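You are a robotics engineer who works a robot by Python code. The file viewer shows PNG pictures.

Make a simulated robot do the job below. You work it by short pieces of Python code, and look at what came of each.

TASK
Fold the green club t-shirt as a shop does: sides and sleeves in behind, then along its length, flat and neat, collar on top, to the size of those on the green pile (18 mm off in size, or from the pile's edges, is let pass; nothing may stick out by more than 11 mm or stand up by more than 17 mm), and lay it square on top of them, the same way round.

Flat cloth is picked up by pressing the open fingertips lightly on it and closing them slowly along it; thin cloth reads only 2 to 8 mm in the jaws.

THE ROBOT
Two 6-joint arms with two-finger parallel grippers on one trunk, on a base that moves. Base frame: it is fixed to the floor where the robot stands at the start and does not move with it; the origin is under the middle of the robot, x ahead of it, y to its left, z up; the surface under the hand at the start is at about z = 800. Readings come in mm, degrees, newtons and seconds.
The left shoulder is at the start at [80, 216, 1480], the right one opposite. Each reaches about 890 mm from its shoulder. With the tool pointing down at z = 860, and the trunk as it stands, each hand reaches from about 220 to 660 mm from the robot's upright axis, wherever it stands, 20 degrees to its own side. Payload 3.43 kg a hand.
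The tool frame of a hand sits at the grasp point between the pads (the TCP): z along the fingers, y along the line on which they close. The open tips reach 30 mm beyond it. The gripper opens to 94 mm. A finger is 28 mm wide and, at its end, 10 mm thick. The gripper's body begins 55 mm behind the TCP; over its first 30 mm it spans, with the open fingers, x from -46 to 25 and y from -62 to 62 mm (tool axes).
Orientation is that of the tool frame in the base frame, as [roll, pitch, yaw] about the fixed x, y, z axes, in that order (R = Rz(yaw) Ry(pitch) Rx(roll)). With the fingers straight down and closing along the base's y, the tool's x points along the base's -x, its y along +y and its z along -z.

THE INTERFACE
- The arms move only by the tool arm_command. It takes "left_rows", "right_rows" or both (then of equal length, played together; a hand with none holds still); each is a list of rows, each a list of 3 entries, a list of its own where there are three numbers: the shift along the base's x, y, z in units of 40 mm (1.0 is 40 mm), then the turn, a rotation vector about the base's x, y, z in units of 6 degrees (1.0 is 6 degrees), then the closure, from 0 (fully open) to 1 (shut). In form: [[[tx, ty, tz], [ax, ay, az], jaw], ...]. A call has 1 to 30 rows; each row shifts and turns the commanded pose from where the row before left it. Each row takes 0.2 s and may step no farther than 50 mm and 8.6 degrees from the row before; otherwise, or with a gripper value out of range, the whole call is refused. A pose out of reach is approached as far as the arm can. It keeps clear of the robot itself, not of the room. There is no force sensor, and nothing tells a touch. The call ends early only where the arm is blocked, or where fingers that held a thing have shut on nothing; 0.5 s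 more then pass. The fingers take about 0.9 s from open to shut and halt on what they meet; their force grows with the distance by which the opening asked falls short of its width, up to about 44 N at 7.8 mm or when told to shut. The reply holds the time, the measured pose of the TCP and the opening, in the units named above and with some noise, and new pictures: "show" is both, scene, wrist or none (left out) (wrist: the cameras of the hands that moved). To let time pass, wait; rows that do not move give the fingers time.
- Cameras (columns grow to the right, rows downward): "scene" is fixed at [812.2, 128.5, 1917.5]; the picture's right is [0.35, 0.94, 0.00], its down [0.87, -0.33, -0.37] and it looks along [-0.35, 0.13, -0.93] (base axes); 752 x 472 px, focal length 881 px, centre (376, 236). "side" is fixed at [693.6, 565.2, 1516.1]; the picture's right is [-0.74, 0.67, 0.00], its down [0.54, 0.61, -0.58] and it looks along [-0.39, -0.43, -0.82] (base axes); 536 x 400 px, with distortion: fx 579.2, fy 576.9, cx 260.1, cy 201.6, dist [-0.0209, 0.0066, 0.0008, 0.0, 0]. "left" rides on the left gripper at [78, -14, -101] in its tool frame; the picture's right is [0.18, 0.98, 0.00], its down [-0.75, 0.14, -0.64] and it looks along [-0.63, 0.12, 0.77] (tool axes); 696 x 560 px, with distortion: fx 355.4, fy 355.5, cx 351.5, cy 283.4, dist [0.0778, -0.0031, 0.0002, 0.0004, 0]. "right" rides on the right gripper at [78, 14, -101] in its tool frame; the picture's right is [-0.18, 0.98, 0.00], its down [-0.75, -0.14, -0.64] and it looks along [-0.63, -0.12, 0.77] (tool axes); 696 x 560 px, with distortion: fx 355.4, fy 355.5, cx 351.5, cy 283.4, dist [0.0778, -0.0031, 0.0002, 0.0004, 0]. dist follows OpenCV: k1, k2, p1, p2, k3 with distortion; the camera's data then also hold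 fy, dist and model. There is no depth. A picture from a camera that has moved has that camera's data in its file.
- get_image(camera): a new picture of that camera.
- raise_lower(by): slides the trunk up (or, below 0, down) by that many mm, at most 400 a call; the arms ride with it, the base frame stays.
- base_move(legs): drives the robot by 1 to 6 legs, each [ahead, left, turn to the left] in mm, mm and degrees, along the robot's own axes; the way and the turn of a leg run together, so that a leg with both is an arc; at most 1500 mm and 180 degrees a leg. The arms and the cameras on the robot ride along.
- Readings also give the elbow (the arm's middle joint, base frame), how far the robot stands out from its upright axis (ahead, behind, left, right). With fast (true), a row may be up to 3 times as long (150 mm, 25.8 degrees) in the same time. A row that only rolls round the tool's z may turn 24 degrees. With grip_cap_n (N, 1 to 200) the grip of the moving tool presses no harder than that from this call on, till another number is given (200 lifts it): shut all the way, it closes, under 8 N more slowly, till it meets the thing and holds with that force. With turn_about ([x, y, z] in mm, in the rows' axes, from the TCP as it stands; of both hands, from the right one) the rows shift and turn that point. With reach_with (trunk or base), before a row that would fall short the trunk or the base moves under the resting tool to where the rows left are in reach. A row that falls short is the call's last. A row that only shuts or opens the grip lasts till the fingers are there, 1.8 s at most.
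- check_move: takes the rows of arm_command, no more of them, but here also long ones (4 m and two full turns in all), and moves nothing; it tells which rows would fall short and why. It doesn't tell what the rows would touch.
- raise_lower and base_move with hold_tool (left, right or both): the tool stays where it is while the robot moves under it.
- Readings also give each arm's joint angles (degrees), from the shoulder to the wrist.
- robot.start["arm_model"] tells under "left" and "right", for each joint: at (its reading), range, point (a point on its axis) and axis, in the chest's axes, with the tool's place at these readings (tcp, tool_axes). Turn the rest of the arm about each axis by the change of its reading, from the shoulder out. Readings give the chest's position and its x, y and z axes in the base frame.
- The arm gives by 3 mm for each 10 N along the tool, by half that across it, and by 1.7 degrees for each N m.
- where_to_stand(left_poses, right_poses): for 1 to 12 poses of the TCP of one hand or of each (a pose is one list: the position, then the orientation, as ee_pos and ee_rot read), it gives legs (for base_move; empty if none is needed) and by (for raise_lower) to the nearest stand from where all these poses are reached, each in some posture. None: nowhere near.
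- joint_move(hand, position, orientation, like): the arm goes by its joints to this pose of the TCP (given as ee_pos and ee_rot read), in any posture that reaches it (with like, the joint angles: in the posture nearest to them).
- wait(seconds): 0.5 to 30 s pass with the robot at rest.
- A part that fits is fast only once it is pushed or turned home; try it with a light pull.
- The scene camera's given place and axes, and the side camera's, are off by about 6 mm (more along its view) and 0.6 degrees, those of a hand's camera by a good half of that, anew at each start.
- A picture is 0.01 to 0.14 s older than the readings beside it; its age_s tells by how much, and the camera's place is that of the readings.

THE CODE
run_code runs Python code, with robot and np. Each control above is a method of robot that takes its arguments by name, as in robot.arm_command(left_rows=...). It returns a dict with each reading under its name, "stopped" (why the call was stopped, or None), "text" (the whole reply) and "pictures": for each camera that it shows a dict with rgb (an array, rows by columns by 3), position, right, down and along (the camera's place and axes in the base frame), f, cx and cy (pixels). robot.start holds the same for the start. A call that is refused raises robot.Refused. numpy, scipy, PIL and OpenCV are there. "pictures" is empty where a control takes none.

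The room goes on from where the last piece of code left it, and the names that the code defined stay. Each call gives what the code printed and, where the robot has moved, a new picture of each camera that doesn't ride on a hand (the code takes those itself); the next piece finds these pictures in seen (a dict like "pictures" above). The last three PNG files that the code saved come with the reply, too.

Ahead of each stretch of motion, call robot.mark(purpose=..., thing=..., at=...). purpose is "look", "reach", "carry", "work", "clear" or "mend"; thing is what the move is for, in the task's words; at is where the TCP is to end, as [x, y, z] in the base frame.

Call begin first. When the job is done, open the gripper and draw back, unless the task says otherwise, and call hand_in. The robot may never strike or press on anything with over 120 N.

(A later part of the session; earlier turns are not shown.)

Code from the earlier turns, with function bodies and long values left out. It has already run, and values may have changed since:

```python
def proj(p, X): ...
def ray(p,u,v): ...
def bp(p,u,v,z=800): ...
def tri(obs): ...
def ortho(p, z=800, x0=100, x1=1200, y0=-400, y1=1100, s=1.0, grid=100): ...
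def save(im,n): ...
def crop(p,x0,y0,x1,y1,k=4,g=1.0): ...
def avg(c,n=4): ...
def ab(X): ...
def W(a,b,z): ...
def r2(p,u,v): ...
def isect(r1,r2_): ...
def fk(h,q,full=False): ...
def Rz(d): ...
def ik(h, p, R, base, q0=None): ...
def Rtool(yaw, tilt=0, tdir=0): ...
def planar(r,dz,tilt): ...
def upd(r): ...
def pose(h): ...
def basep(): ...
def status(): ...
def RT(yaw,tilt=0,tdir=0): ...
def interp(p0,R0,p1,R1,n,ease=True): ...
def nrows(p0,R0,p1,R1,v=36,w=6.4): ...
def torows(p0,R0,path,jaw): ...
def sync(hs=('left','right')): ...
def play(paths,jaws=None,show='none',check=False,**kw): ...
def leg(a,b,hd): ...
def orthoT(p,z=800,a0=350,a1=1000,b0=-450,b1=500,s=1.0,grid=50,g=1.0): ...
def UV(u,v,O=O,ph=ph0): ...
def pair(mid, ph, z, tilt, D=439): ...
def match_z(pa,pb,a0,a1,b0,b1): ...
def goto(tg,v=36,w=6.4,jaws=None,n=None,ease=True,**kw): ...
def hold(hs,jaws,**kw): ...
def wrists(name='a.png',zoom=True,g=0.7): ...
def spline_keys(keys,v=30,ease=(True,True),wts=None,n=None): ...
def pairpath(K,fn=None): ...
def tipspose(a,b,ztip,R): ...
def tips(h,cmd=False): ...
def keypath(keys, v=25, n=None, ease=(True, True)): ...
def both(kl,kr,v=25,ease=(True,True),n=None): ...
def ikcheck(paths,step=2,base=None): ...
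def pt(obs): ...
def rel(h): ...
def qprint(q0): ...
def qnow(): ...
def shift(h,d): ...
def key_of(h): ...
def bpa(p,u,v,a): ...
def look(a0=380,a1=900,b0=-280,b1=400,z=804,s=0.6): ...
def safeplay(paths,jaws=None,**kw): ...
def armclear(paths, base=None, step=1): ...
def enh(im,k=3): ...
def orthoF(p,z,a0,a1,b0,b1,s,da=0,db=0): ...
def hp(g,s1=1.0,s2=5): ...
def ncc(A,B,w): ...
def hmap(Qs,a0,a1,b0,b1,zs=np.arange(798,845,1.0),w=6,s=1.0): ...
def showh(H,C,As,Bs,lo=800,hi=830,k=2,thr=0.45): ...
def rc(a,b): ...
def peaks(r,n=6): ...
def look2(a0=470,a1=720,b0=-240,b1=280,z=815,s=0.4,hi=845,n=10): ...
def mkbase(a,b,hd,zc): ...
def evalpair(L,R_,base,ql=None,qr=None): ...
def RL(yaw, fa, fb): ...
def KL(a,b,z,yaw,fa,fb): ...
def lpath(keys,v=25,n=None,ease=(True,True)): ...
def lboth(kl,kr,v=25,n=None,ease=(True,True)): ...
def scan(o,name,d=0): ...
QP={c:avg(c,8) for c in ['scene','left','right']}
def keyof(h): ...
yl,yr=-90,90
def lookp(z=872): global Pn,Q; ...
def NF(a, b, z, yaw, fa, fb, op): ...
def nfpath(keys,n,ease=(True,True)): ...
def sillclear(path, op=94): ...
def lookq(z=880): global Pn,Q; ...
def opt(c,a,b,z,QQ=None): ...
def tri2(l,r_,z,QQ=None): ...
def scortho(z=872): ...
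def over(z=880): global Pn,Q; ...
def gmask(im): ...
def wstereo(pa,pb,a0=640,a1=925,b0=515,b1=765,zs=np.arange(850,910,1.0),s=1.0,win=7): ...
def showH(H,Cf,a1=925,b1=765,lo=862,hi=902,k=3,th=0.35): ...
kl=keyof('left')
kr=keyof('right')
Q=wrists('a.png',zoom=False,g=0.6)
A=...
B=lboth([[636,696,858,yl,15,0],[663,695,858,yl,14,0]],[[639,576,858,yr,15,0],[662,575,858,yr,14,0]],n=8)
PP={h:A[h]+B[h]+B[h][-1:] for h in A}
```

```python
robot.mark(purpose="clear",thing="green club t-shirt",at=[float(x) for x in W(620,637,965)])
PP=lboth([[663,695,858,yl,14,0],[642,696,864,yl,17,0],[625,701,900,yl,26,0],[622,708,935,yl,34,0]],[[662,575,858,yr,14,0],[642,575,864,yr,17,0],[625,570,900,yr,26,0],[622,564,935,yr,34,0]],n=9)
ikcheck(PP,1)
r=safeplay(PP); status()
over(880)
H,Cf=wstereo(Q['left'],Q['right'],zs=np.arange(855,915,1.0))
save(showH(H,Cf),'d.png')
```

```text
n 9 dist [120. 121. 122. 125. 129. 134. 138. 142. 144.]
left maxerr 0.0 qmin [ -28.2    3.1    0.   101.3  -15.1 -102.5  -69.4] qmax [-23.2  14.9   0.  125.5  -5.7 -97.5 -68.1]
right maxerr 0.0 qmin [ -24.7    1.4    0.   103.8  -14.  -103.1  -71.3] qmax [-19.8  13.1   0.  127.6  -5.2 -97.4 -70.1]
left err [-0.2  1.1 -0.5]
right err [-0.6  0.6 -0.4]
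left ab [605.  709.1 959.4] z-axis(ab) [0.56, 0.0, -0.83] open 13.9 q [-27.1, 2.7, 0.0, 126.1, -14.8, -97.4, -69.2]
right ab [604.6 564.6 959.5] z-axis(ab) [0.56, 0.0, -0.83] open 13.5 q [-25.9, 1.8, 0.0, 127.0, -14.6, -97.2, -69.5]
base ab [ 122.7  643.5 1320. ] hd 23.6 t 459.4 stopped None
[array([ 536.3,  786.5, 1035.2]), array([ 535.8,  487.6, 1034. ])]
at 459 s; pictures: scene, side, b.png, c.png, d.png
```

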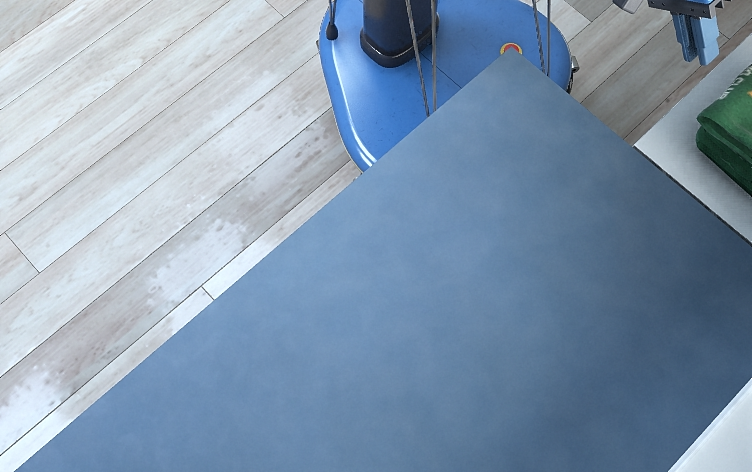

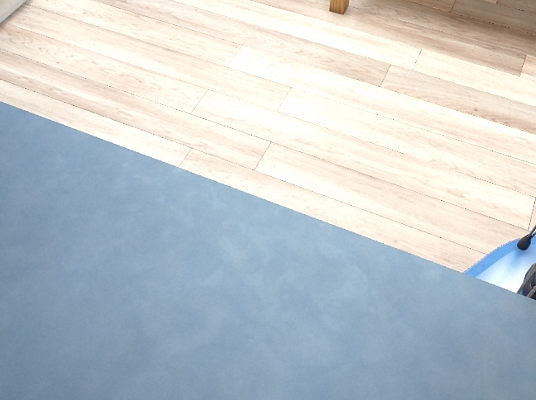

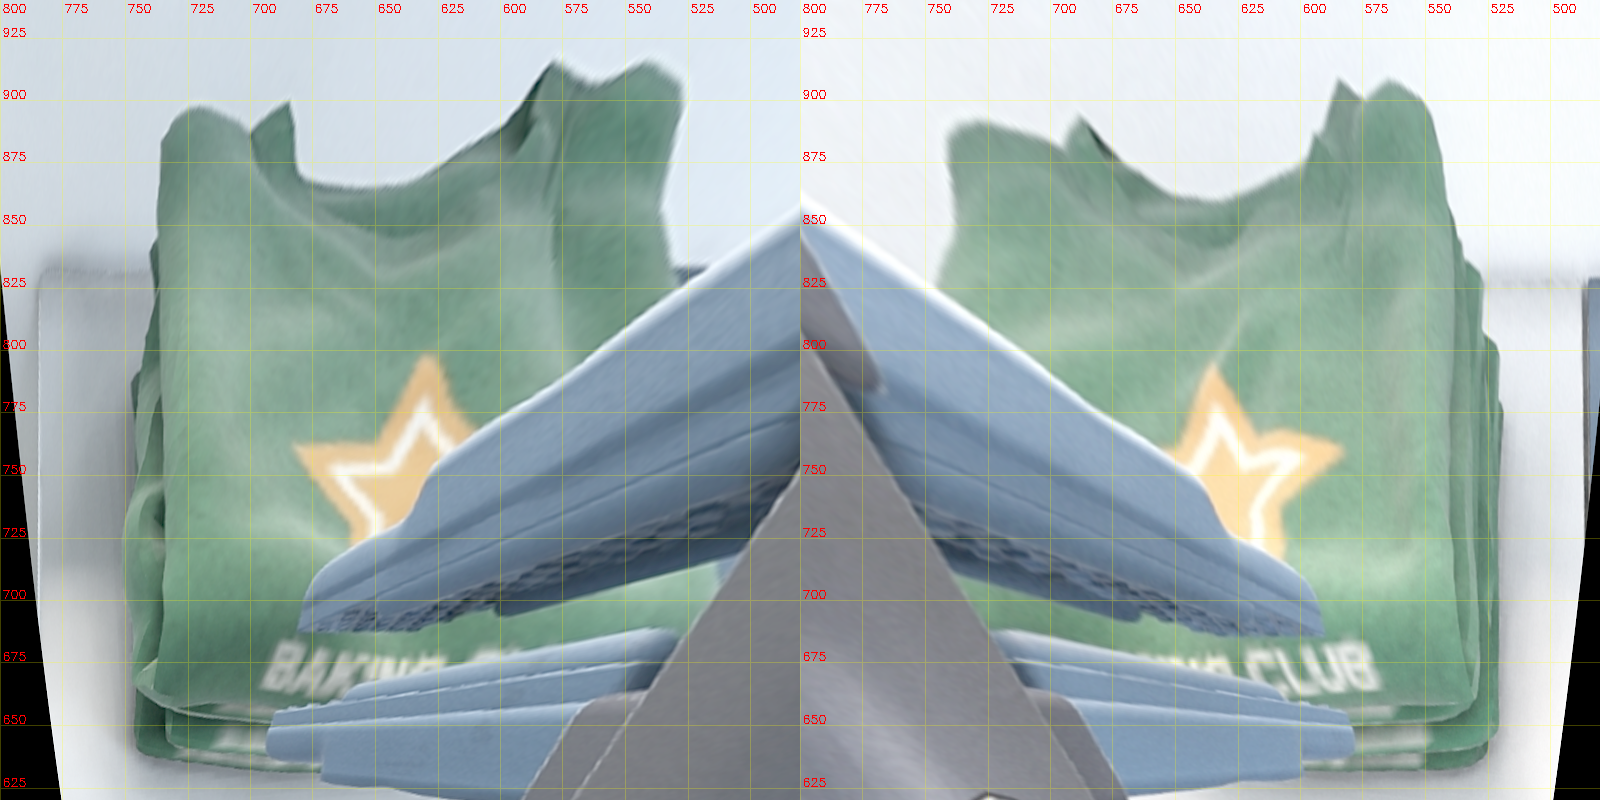

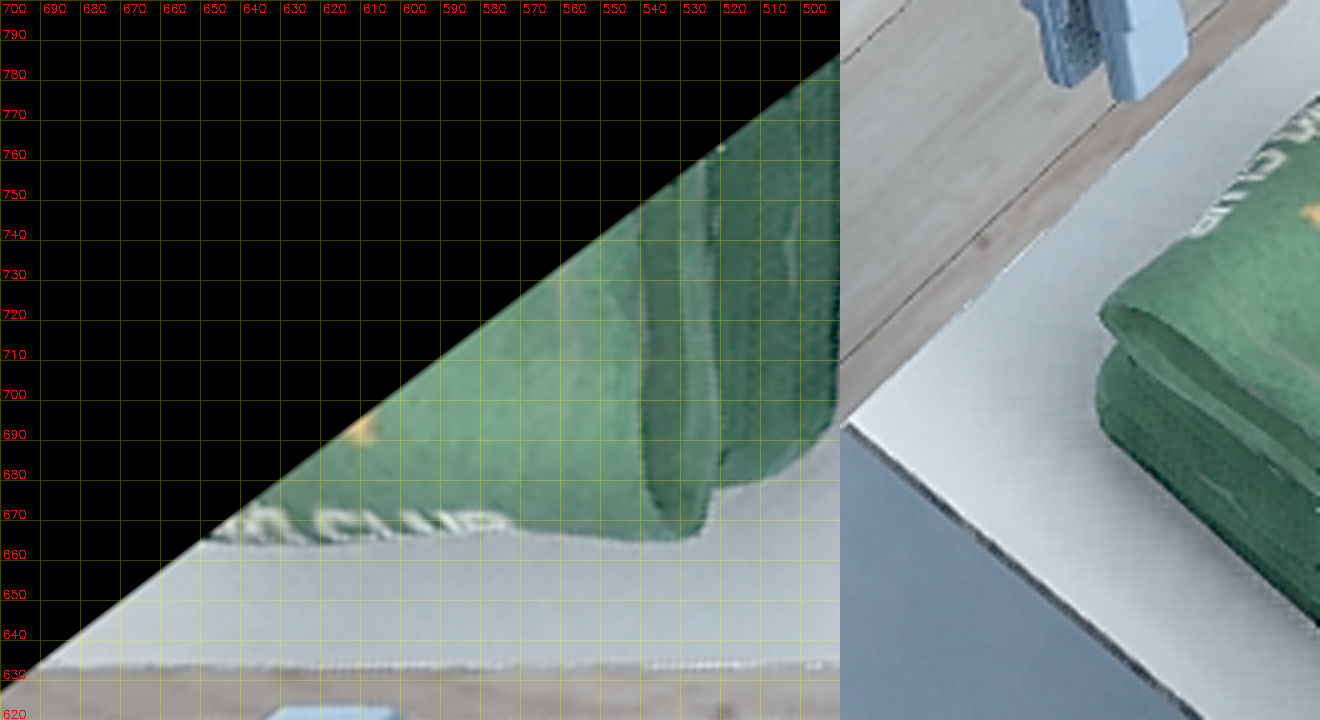

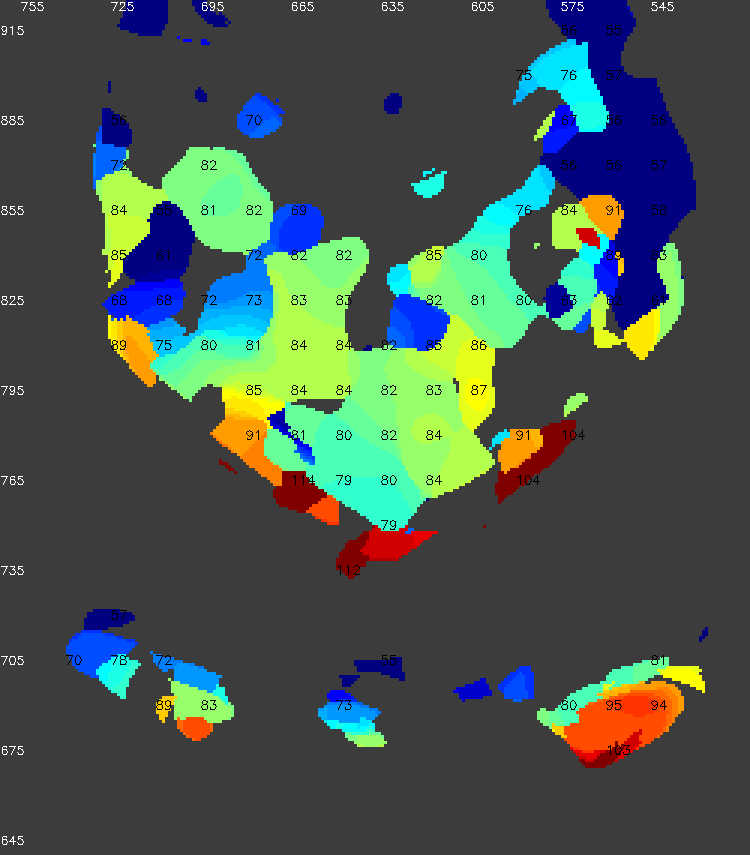

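```python
Q={c:avg(c,4) for c in ['left','right']}; Pn={'scene':avg('scene',4)}
save(np.hstack([crop(Q['left'],300,50,660,350,2.3,0.6),crop(Q['right'],40,50,400,350,2.3,0.6)]),'a.png')
save(np.hstack([orthoT(Pn['scene'],888,650,730,520,660,0.2,10,0.55),orthoT(Q['right'],888,650,730,520,660,0.2,10,0.55)]),'b.png')
H2,C2=wstereo(Pn['scene'],Q['right'],zs=np.arange(855,915,1.0),win=6)
save(showH(H2,C2)[480:],'c.png')
```

```text
at 459 s; pictures: a.png, b.png, c.png
```

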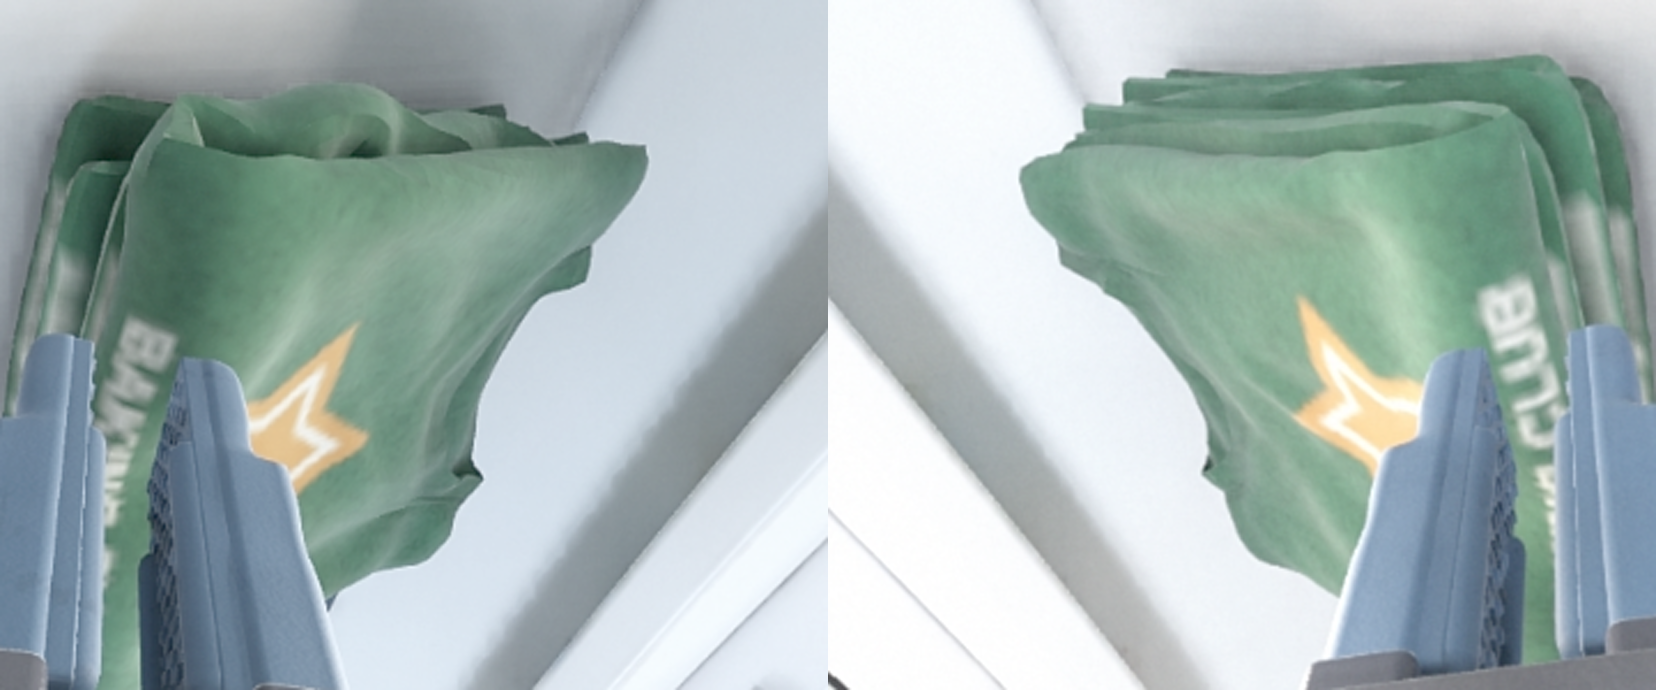

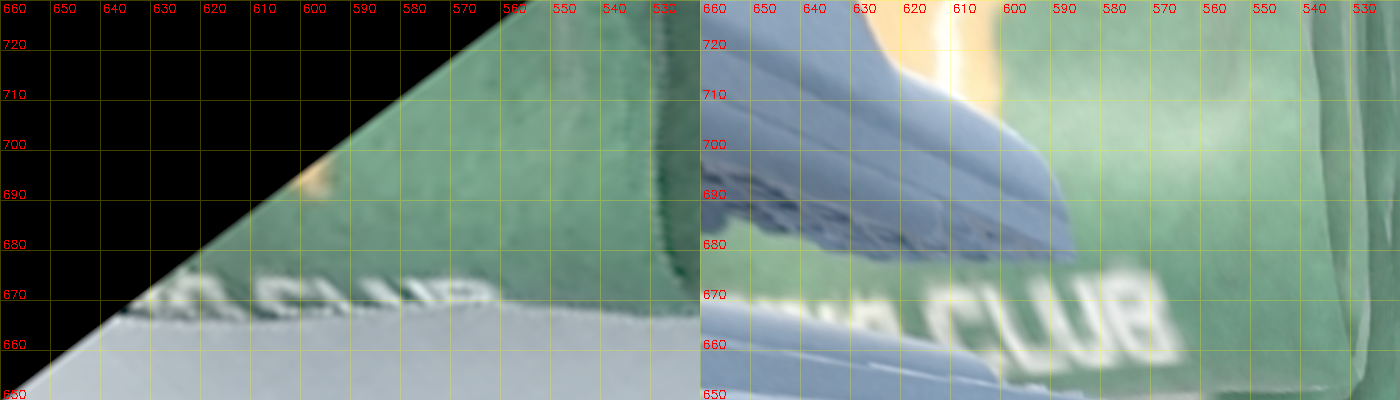

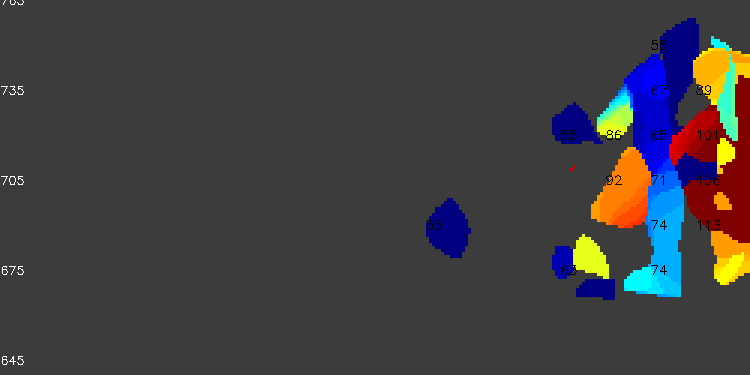

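```python
robot.mark(purpose="work",thing="green club t-shirt: smooth it flat",at=[float(x) for x in W(755,637,950)])
PP={}
for h,b0,b,y in(('left',708,693,yl),('right',564,578,yr)):
    k=keyof(h); na_=k[0]-7*np.cos(np.radians(34)); nz=k[2]-7*np.sin(np.radians(34))
    p1,_=nfpath([[na_,b0,nz,y,34,0,14],[650,b,903,y,30,0,14],[674,b,886,y,27,0,14]],5,ease=(True,False))
    p2,_=nfpath([[674,b,886,y,27,0,14],[692,b,878,y,26,0,14],[720,b,878,y,25,0,14],[752,b,881,y,24,0,14],[772,b,888,y,23,0,14]],11,ease=(False,False))
    p3,_=nfpath([[772,b,888,y,23,0,14],[779,(b+b0)/2,915,y,20,0,14],[765,b0,960,y,18,0,14]],5,ease=(False,True))
    PP[h]=p1+p2+p3
ikcheck(PP,1); print(armclear(PP,step=3))
r=safeplay(PP); status()
over(880)
H,Cf=wstereo(Q['left'],Q['right'],zs=np.arange(860,910,1.0))
save(showH(H,Cf),'d.png')
```

```text
left maxerr 0.0 qmin [ -28.2    3.9    0.    82.5  -14.9 -105.9  -75.3] qmax [-17.5  34.5   0.  123.9  -5.3 -90.4 -68. ]
right maxerr 0.0 qmin [ -24.7    2.2    0.    85.2  -13.8 -106.9  -76.8] qmax [-14.6  33.2   0.  126.   -4.9 -91.2 -69.8]
[138 115 115 115 115 115 139]
left err [-1.   1.  -0.1]
right err [-1.2  1.  -0.9]
left ab [761.4 709.  990.6] z-axis(ab) [0.31, -0.0, -0.95] open 13.9 q [-16.7, 34.0, 0.0, 89.7, -5.3, -106.0, -75.8]
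right ab [761.2 565.  989.8] z-axis(ab) [0.32, -0.0, -0.95] open 13.5 q [-15.7, 33.2, 0.0, 90.8, -5.3, -106.3, -76.0]
base ab [ 122.7  643.5 1320. ] hd 23.6 t 464.1 stopped None
[array([ 715.8,  786.6, 1082.2]), array([ 715.4,  488.3, 1080.4])]
at 464 s; pictures: scene, side, b.png, c.png, d.png
```

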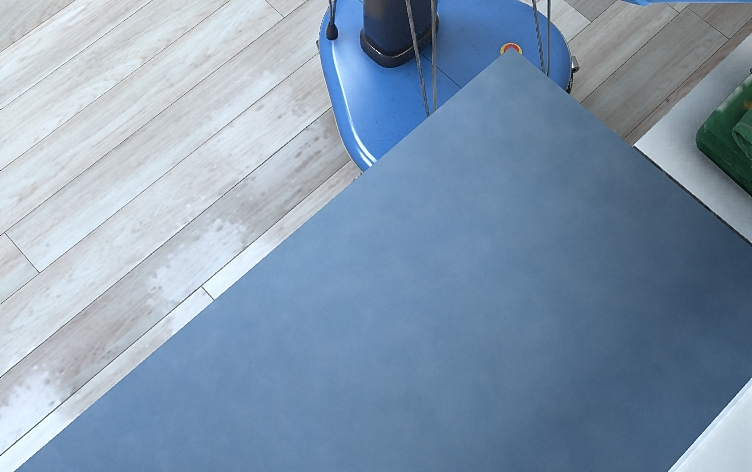

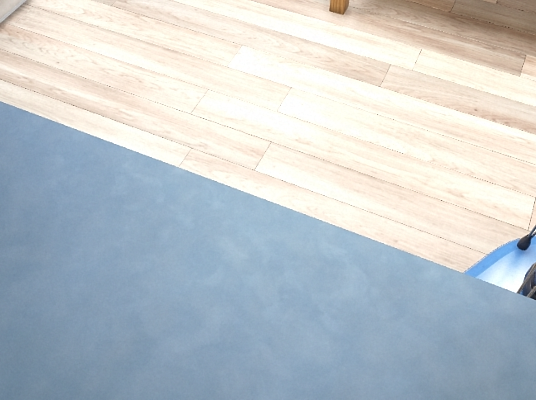

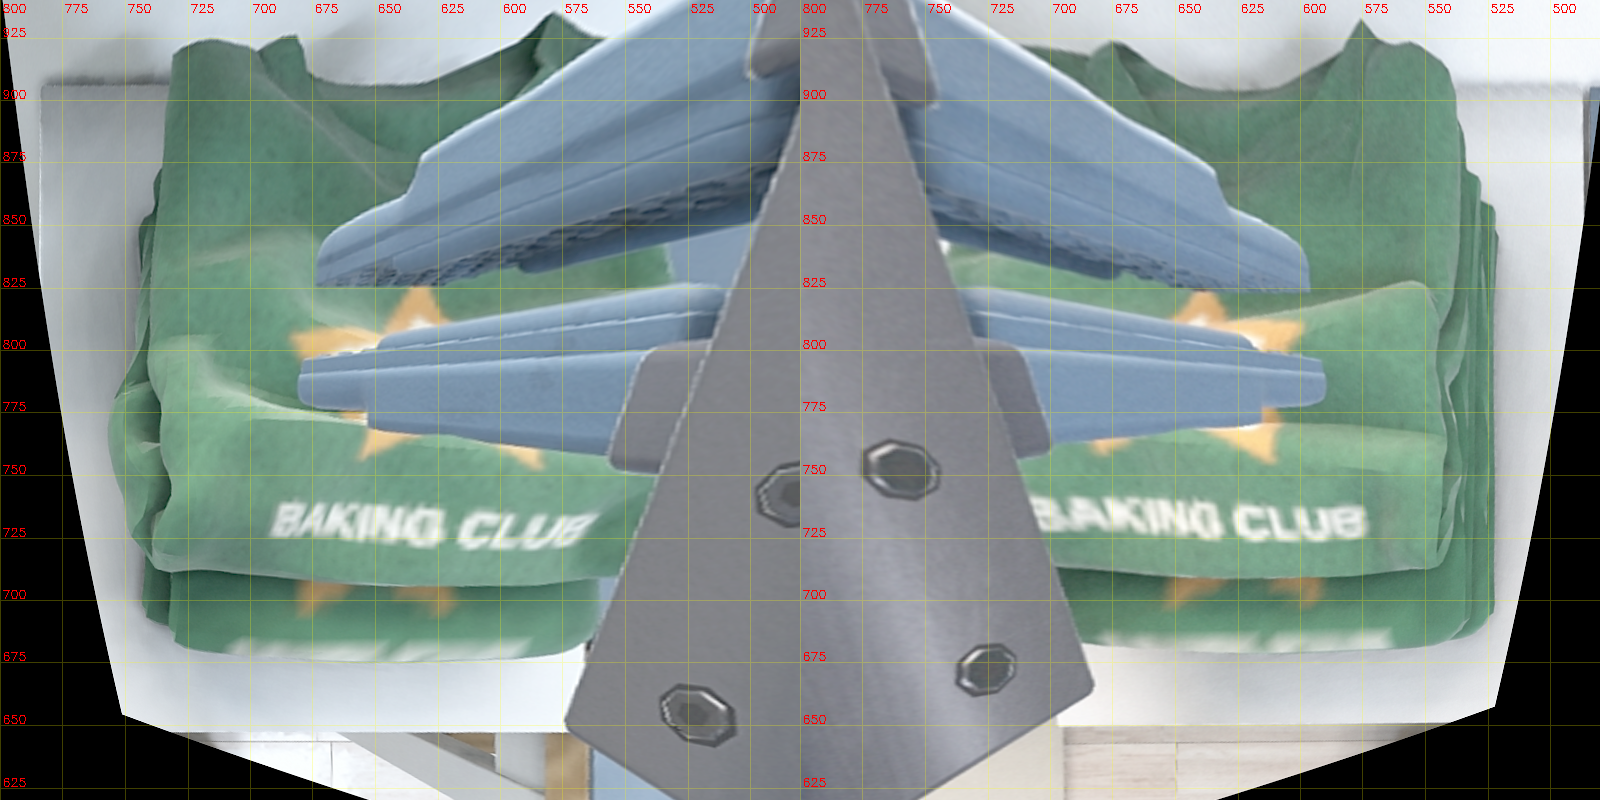

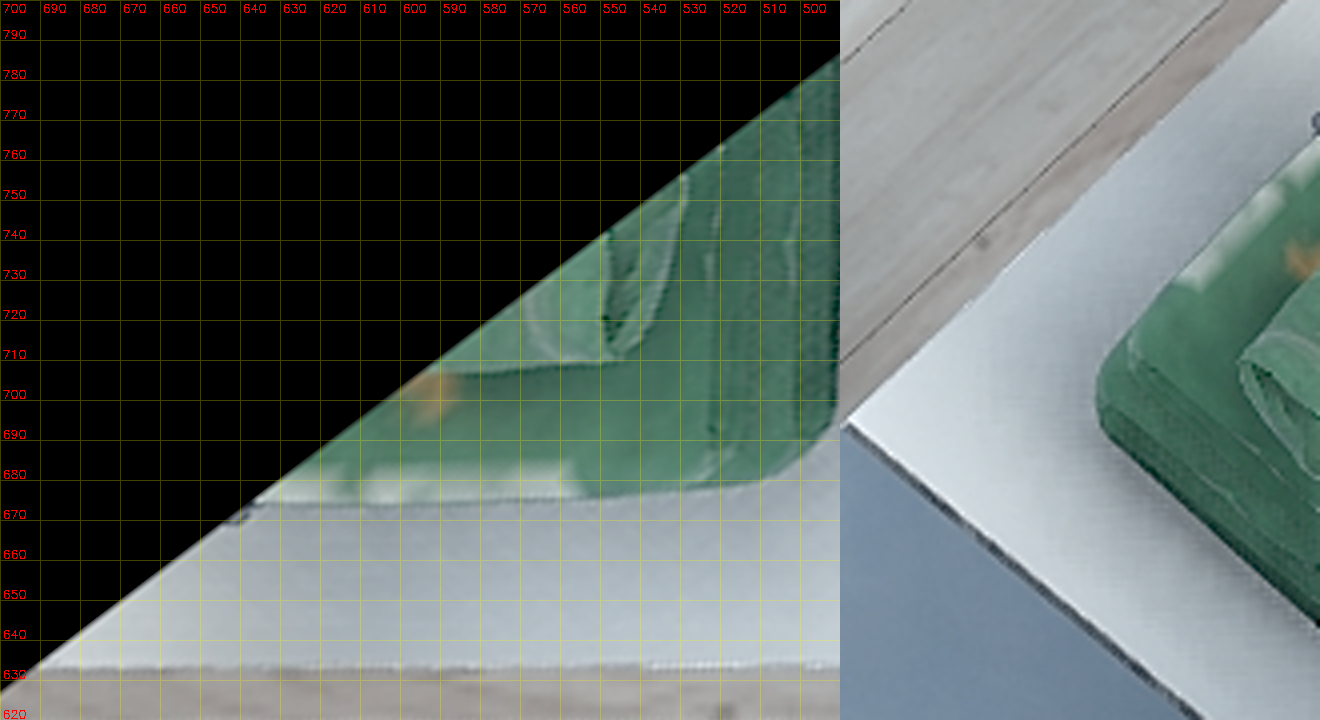

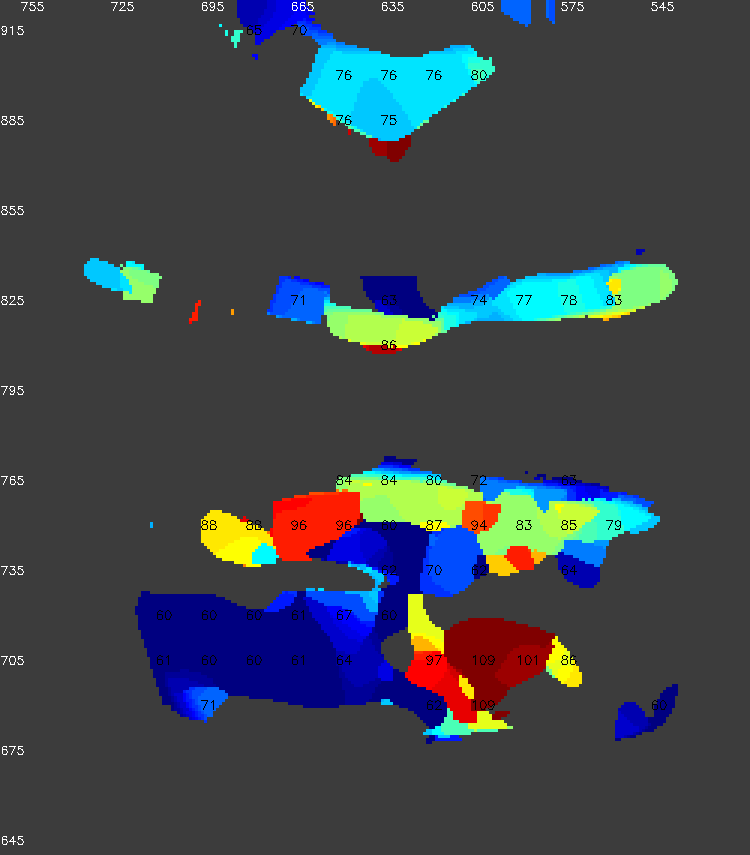

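```python
Q={c:avg(c,4) for c in ['left','right']}
save(np.hstack([crop(Q['left'],60,20,540,350,1.75,0.6),crop(Q['right'],160,20,640,350,1.75,0.6)]),'a.png')
save(np.vstack([crop(Q['left'],120,20,520,160,4,0.55),crop(Q['right'],180,20,580,160,4,0.55)]),'b.png')
print('starL',tri2((756,656),(759,682),880),'starR',tri2((752,583),(755,610),880),'Lcol',tri2((926,682),(923,675),880),'Rcol',tri2((936,578),(933,575),880))
print('pile star',tri2((694,681),(696,654),880),tri2((693,622),(696,593),880))
```

```text
starL (array([754.1, 666.2, 896.1]), np.float64(2.2)) starR (array([750.3, 599.7, 896.8]), np.float64(2.3)) Lcol (array([929.3, 680. , 875.4]), np.float64(1.3)) Rcol (array([937.1, 576.4, 877.6]), np.float64(1.3))
pile star (array([693. , 670.6, 860. ]), np.float64(2.1)) (array([692.2, 604.4, 858.3]), np.float64(3.2))
at 464 s; pictures: a.png, b.png
```

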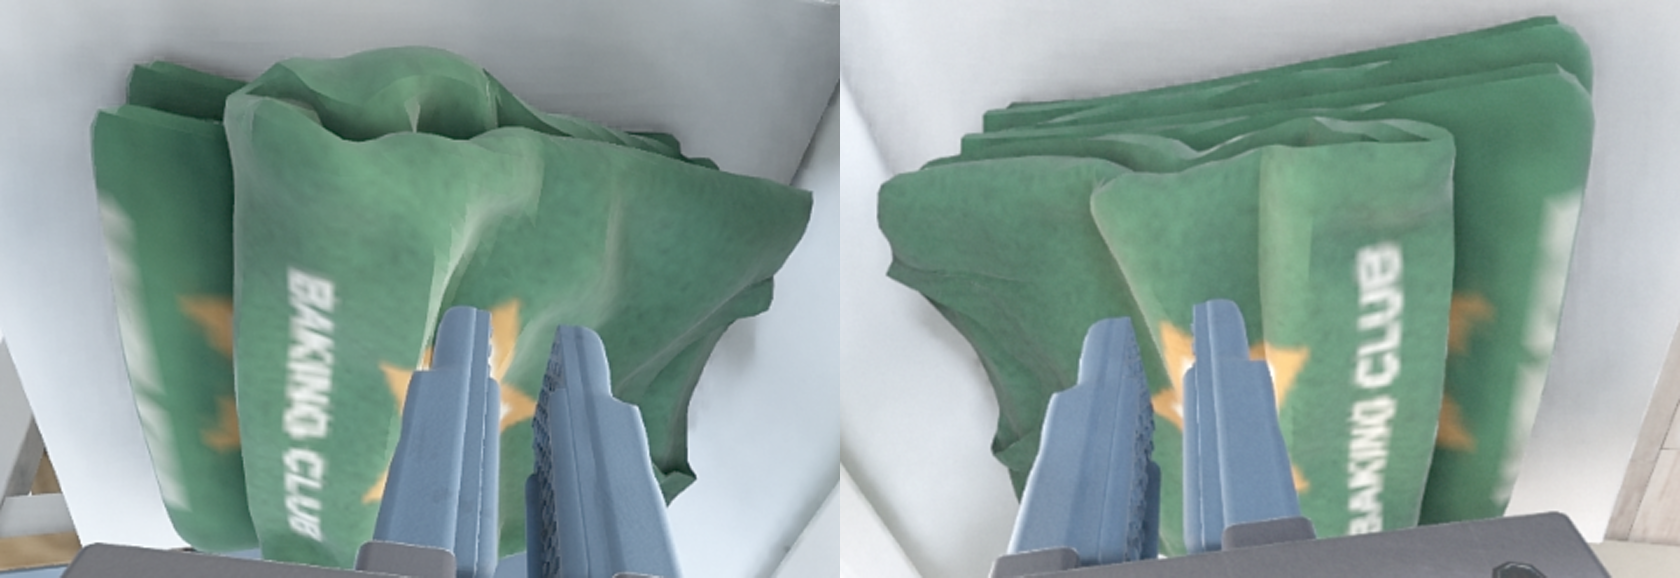

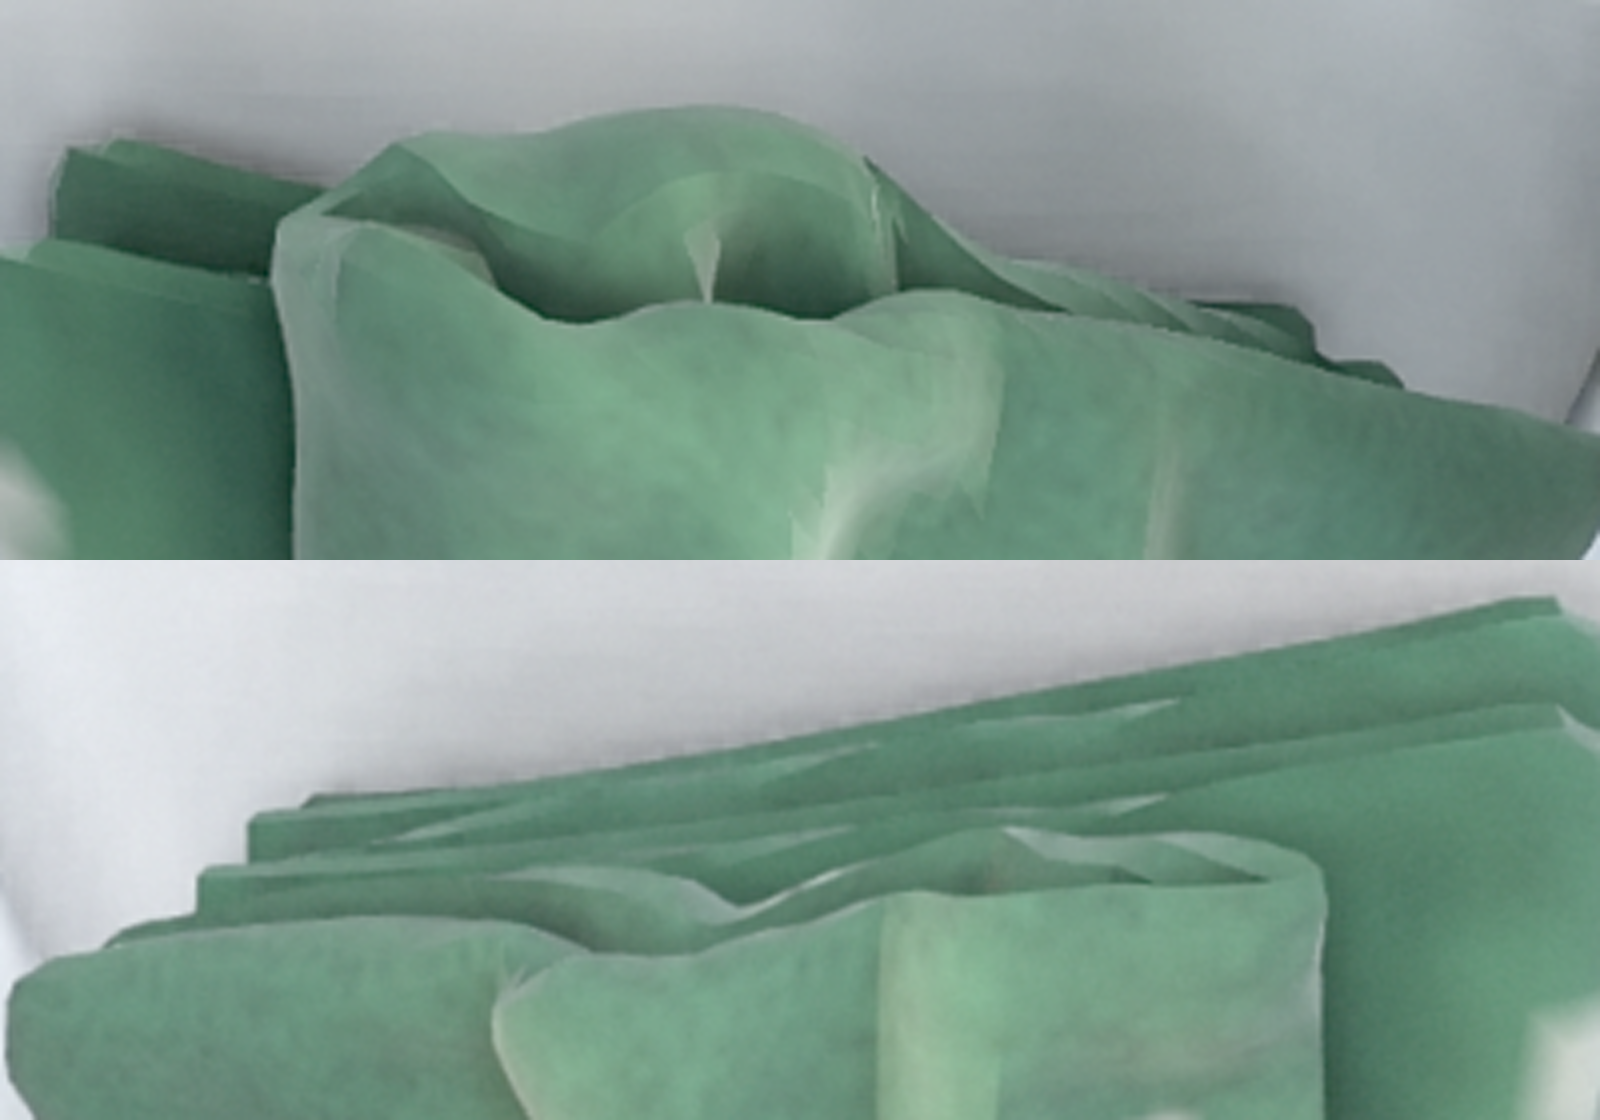

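```python
robot.mark(purpose="mend",thing="fold edge of the green club t-shirt",at=[float(x) for x in W(695,640,897)])
PP={};JJ={}
for h,a,b,y in(('left',706,711,yl),('right',703,572,yr)):
    k=keyof(h); na_=k[0]-7*np.cos(np.radians(18)); nz=k[2]-7*np.sin(np.radians(18))
    p1,j1=nfpath([[na_,k[1],nz,y,18,0,14],[a+8,b,935,y,22,0,50],[a-6,b,898,y,24,0,62],[a-3,b,865,y,24,0,62]],8)
    p2,j2=nfpath([[a-3,b,865,y,24,0,62],[a,b,866,y,26,0,14]],9)
    PP[h]=p1+p2; JJ[h]=[1-62/94]*8+j2[1:]+[1.0]
    PP[h]+= [NF(a+1,b,868,y,27,0,10)]*2; JJ[h]+=[1.0,1.0]
ikcheck(PP,1)
r=safeplay(PP,JJ,grip_cap_n=10); status()
lookp(878)
```

```text
left maxerr 0.0 qmin [ -20.8   14.7    0.    90.7   -9.  -106.1  -75.3] qmax [-17.8  33.3   0.  100.3  -5.6 -89.4 -71.8]
right maxerr 0.0 qmin [ -19.2   13.3    0.    93.1   -8.9 -107.1  -76.6] qmax [-15.1  32.    0.  102.2  -5.2 -90.  -72.2]
left err [-0.4  0.6 -0.1]
right err [-0.9  1.1  0.2]
left ab [697.4 711.6 896.9] z-axis(ab) [0.45, -0.0, -0.89] open 25.3 q [-19.8, 14.3, 0.0, 100.9, -8.6, -89.5, -72.2]
right ab [693.9 573.1 897.2] z-axis(ab) [0.45, -0.0, -0.89] open 23.8 q [-20.3, 13.8, 0.0, 101.7, -9.3, -90.0, -71.4]
base ab [ 122.7  643.4 1319.9] hd 23.6 t 468.3 stopped None
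at 471 s; pictures: scene, side, a.png, b.png, c.png
```

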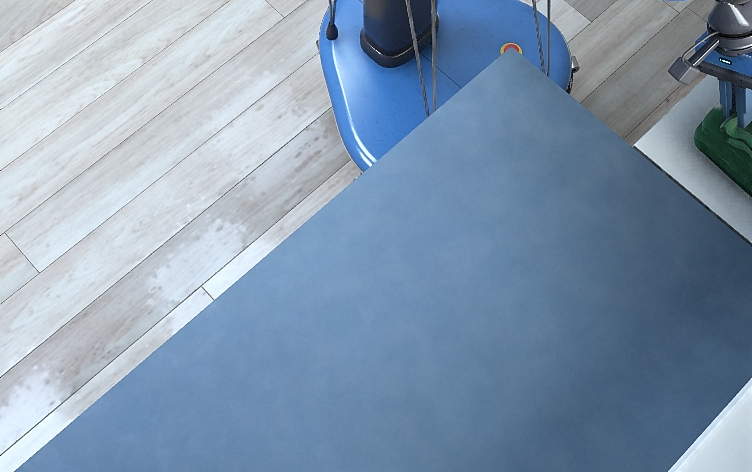

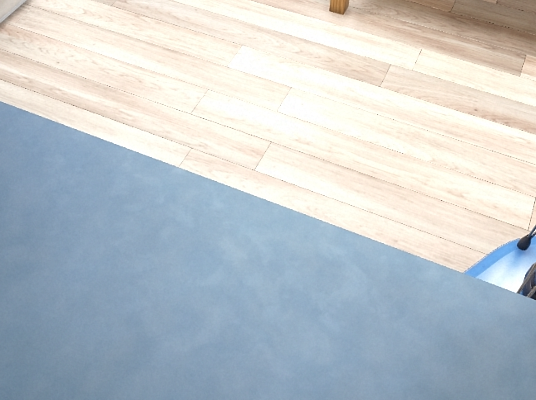

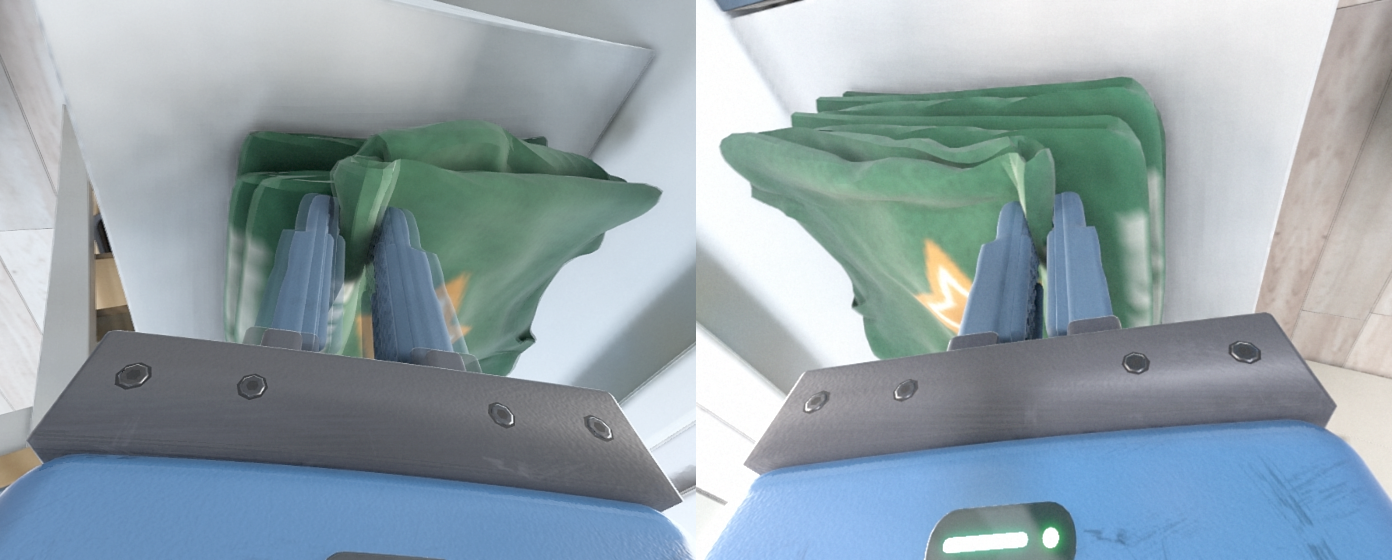

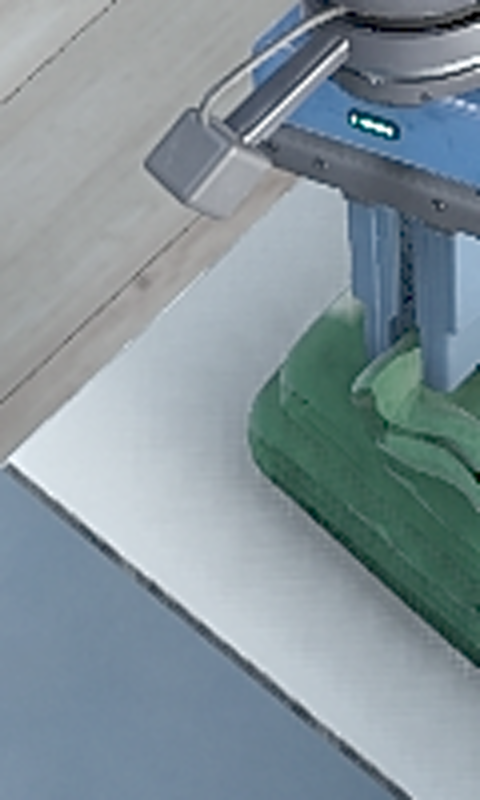

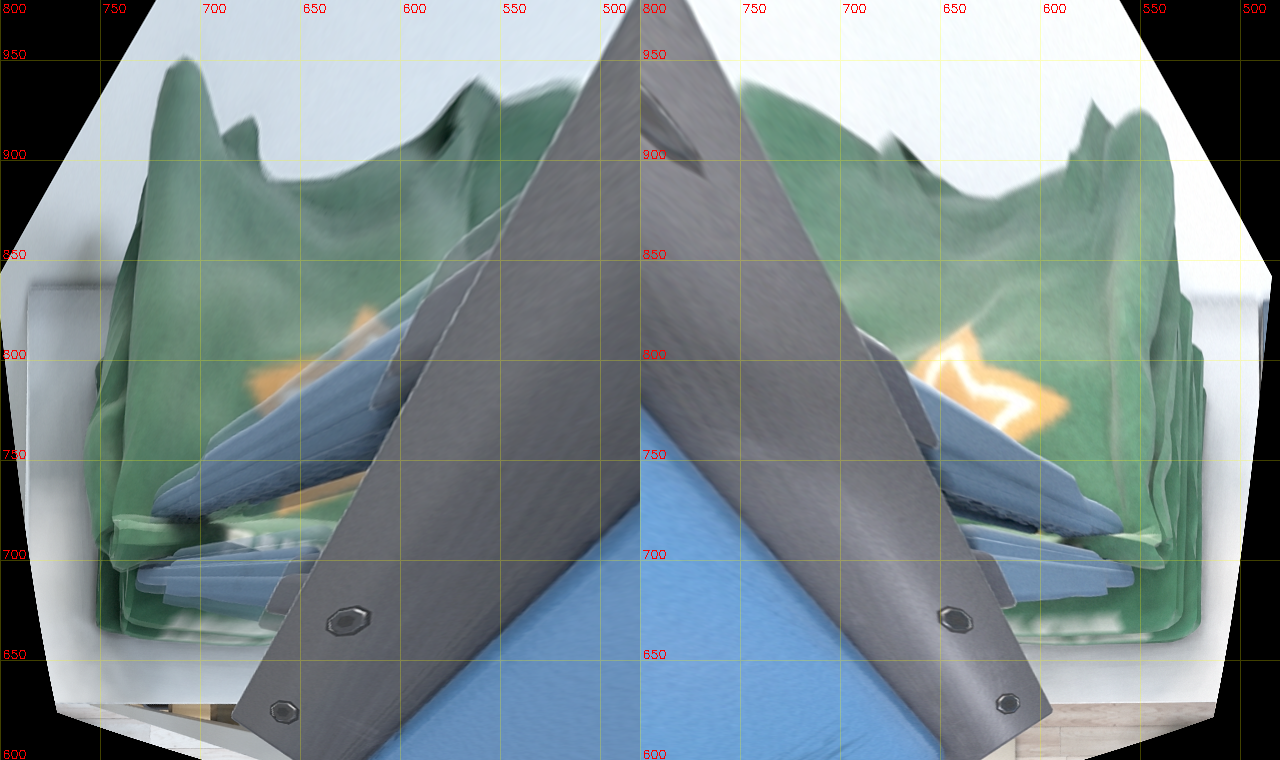

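```python
r=robot.get_image(camera='scene'); print({k:v for k,v in r.items() if 'open' in k})
lookp(878)
print('Lcol',tri2((921,674),(914,675),878),'Rcol',tri2((941,561),(930,574),878))
def pile_shift(pnew):
    a_=orthoT(QP['scene'],830,660,760,495,560,0.25,0,1).astype('f4').mean(2); b_=orthoT(pnew,830,660,760,495,560,0.25,0,1).astype('f4').mean(2)
    return a_,b_
save(np.hstack([orthoT(p,830,655,775,495,620,0.2,10,0.55) for p in (QP['scene'],Pn['scene'])]),'b.png')
```

```text
{}
Lcol (array([915.9, 675.9, 878.6]), np.float64(1.8)) Rcol (array([925.1, 572.5, 881.6]), np.float64(3.1))
at 471 s; pictures: a.png, c.png, b.png
```

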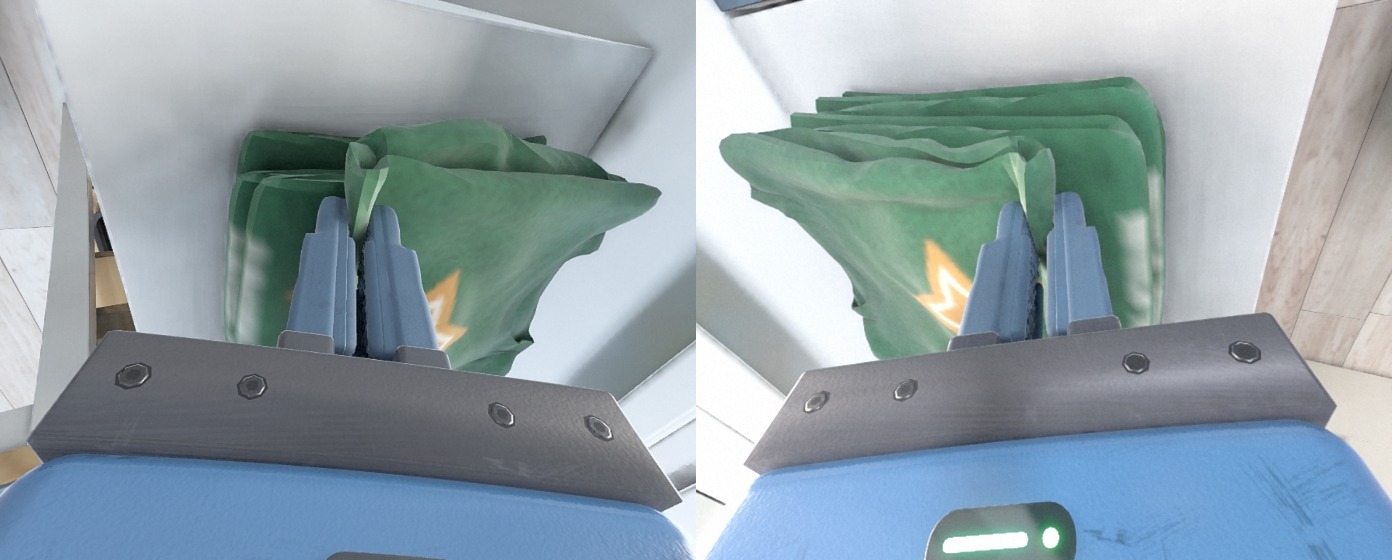

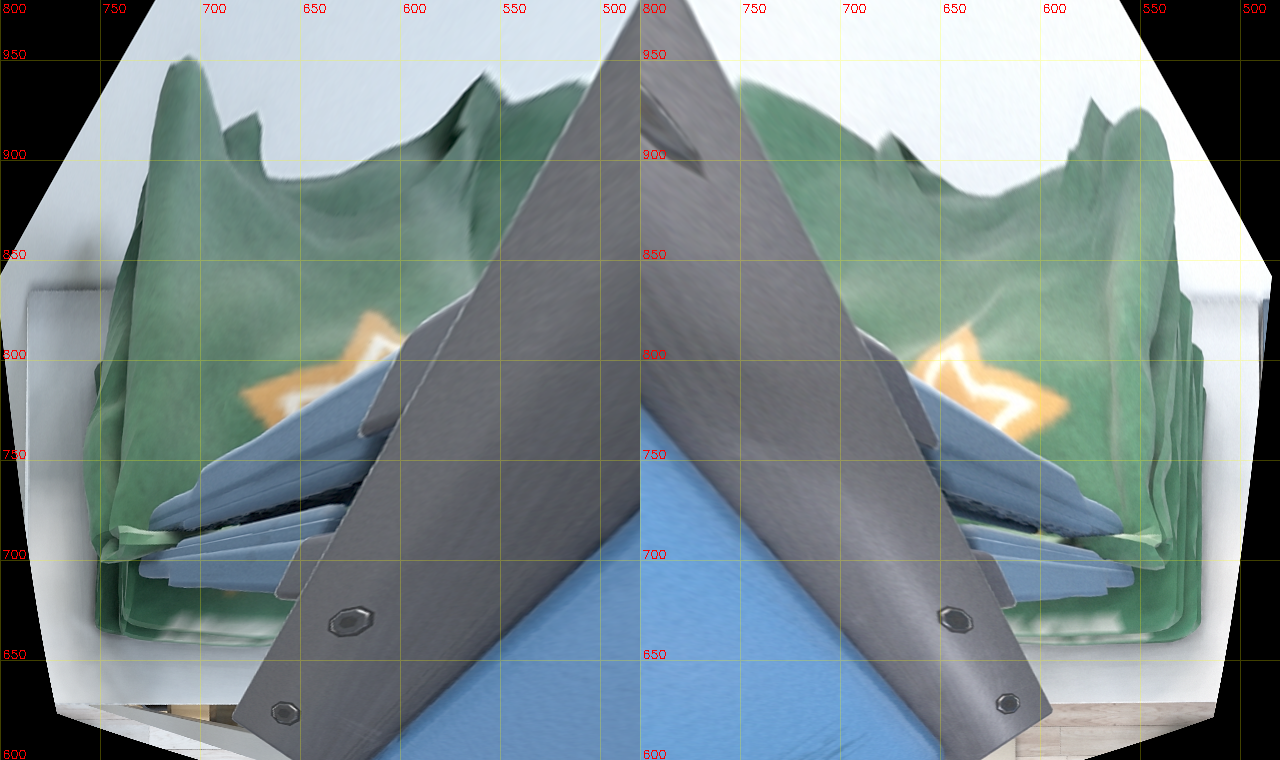

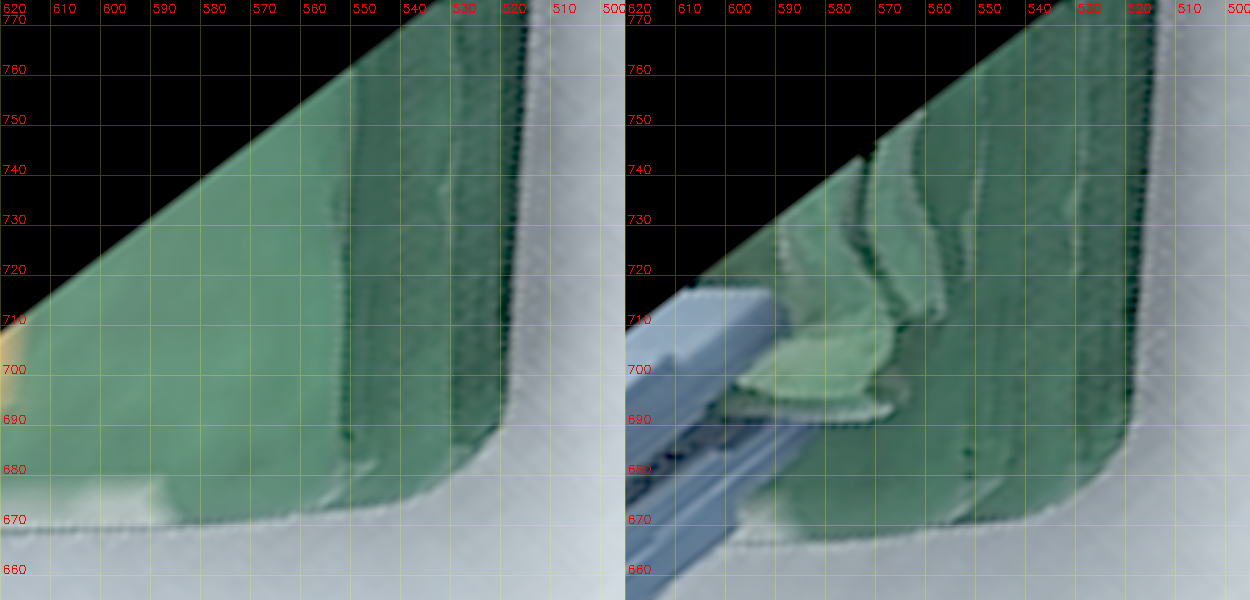

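```python
robot.mark(purpose="mend",thing="green club t-shirt: draw it flat and square on the pile",at=[float(x) for x in W(675,629,899)])
PP={}
for h,a,b,da,y in(('left',707,711,-14,yl),('right',704,572,-15,yr)):
    PP[h],_=nfpath([[a,b,868,y,27,0,10],[a-2,b-2,873,y,29,0,10],[a+da*0.6,b-9,874,y,34,0,10],[a+da,b-13,873,y,38,0,10]],9)
r=safeplay(PP); status()
lookp(878)
```

```text
left err [-0.5  1.2  0.5]
right err [-1.1  1.3  0.3]
left ab [678.  699.2 900.2] z-axis(ab) [0.61, 0.0, -0.79] open 7.0 q [-24.2, 6.9, 0.0, 107.5, -14.6, -79.4, -68.0]
right ab [673.4 560.3 900. ] z-axis(ab) [0.62, 0.0, -0.79] open 6.8 q [-21.3, 4.6, 0.0, 110.2, -13.5, -78.9, -69.9]
base ab [ 122.7  643.5 1320. ] hd 23.6 t 473.3 stopped None
at 474 s; pictures: scene, side, a.png, b.png, c.png
```

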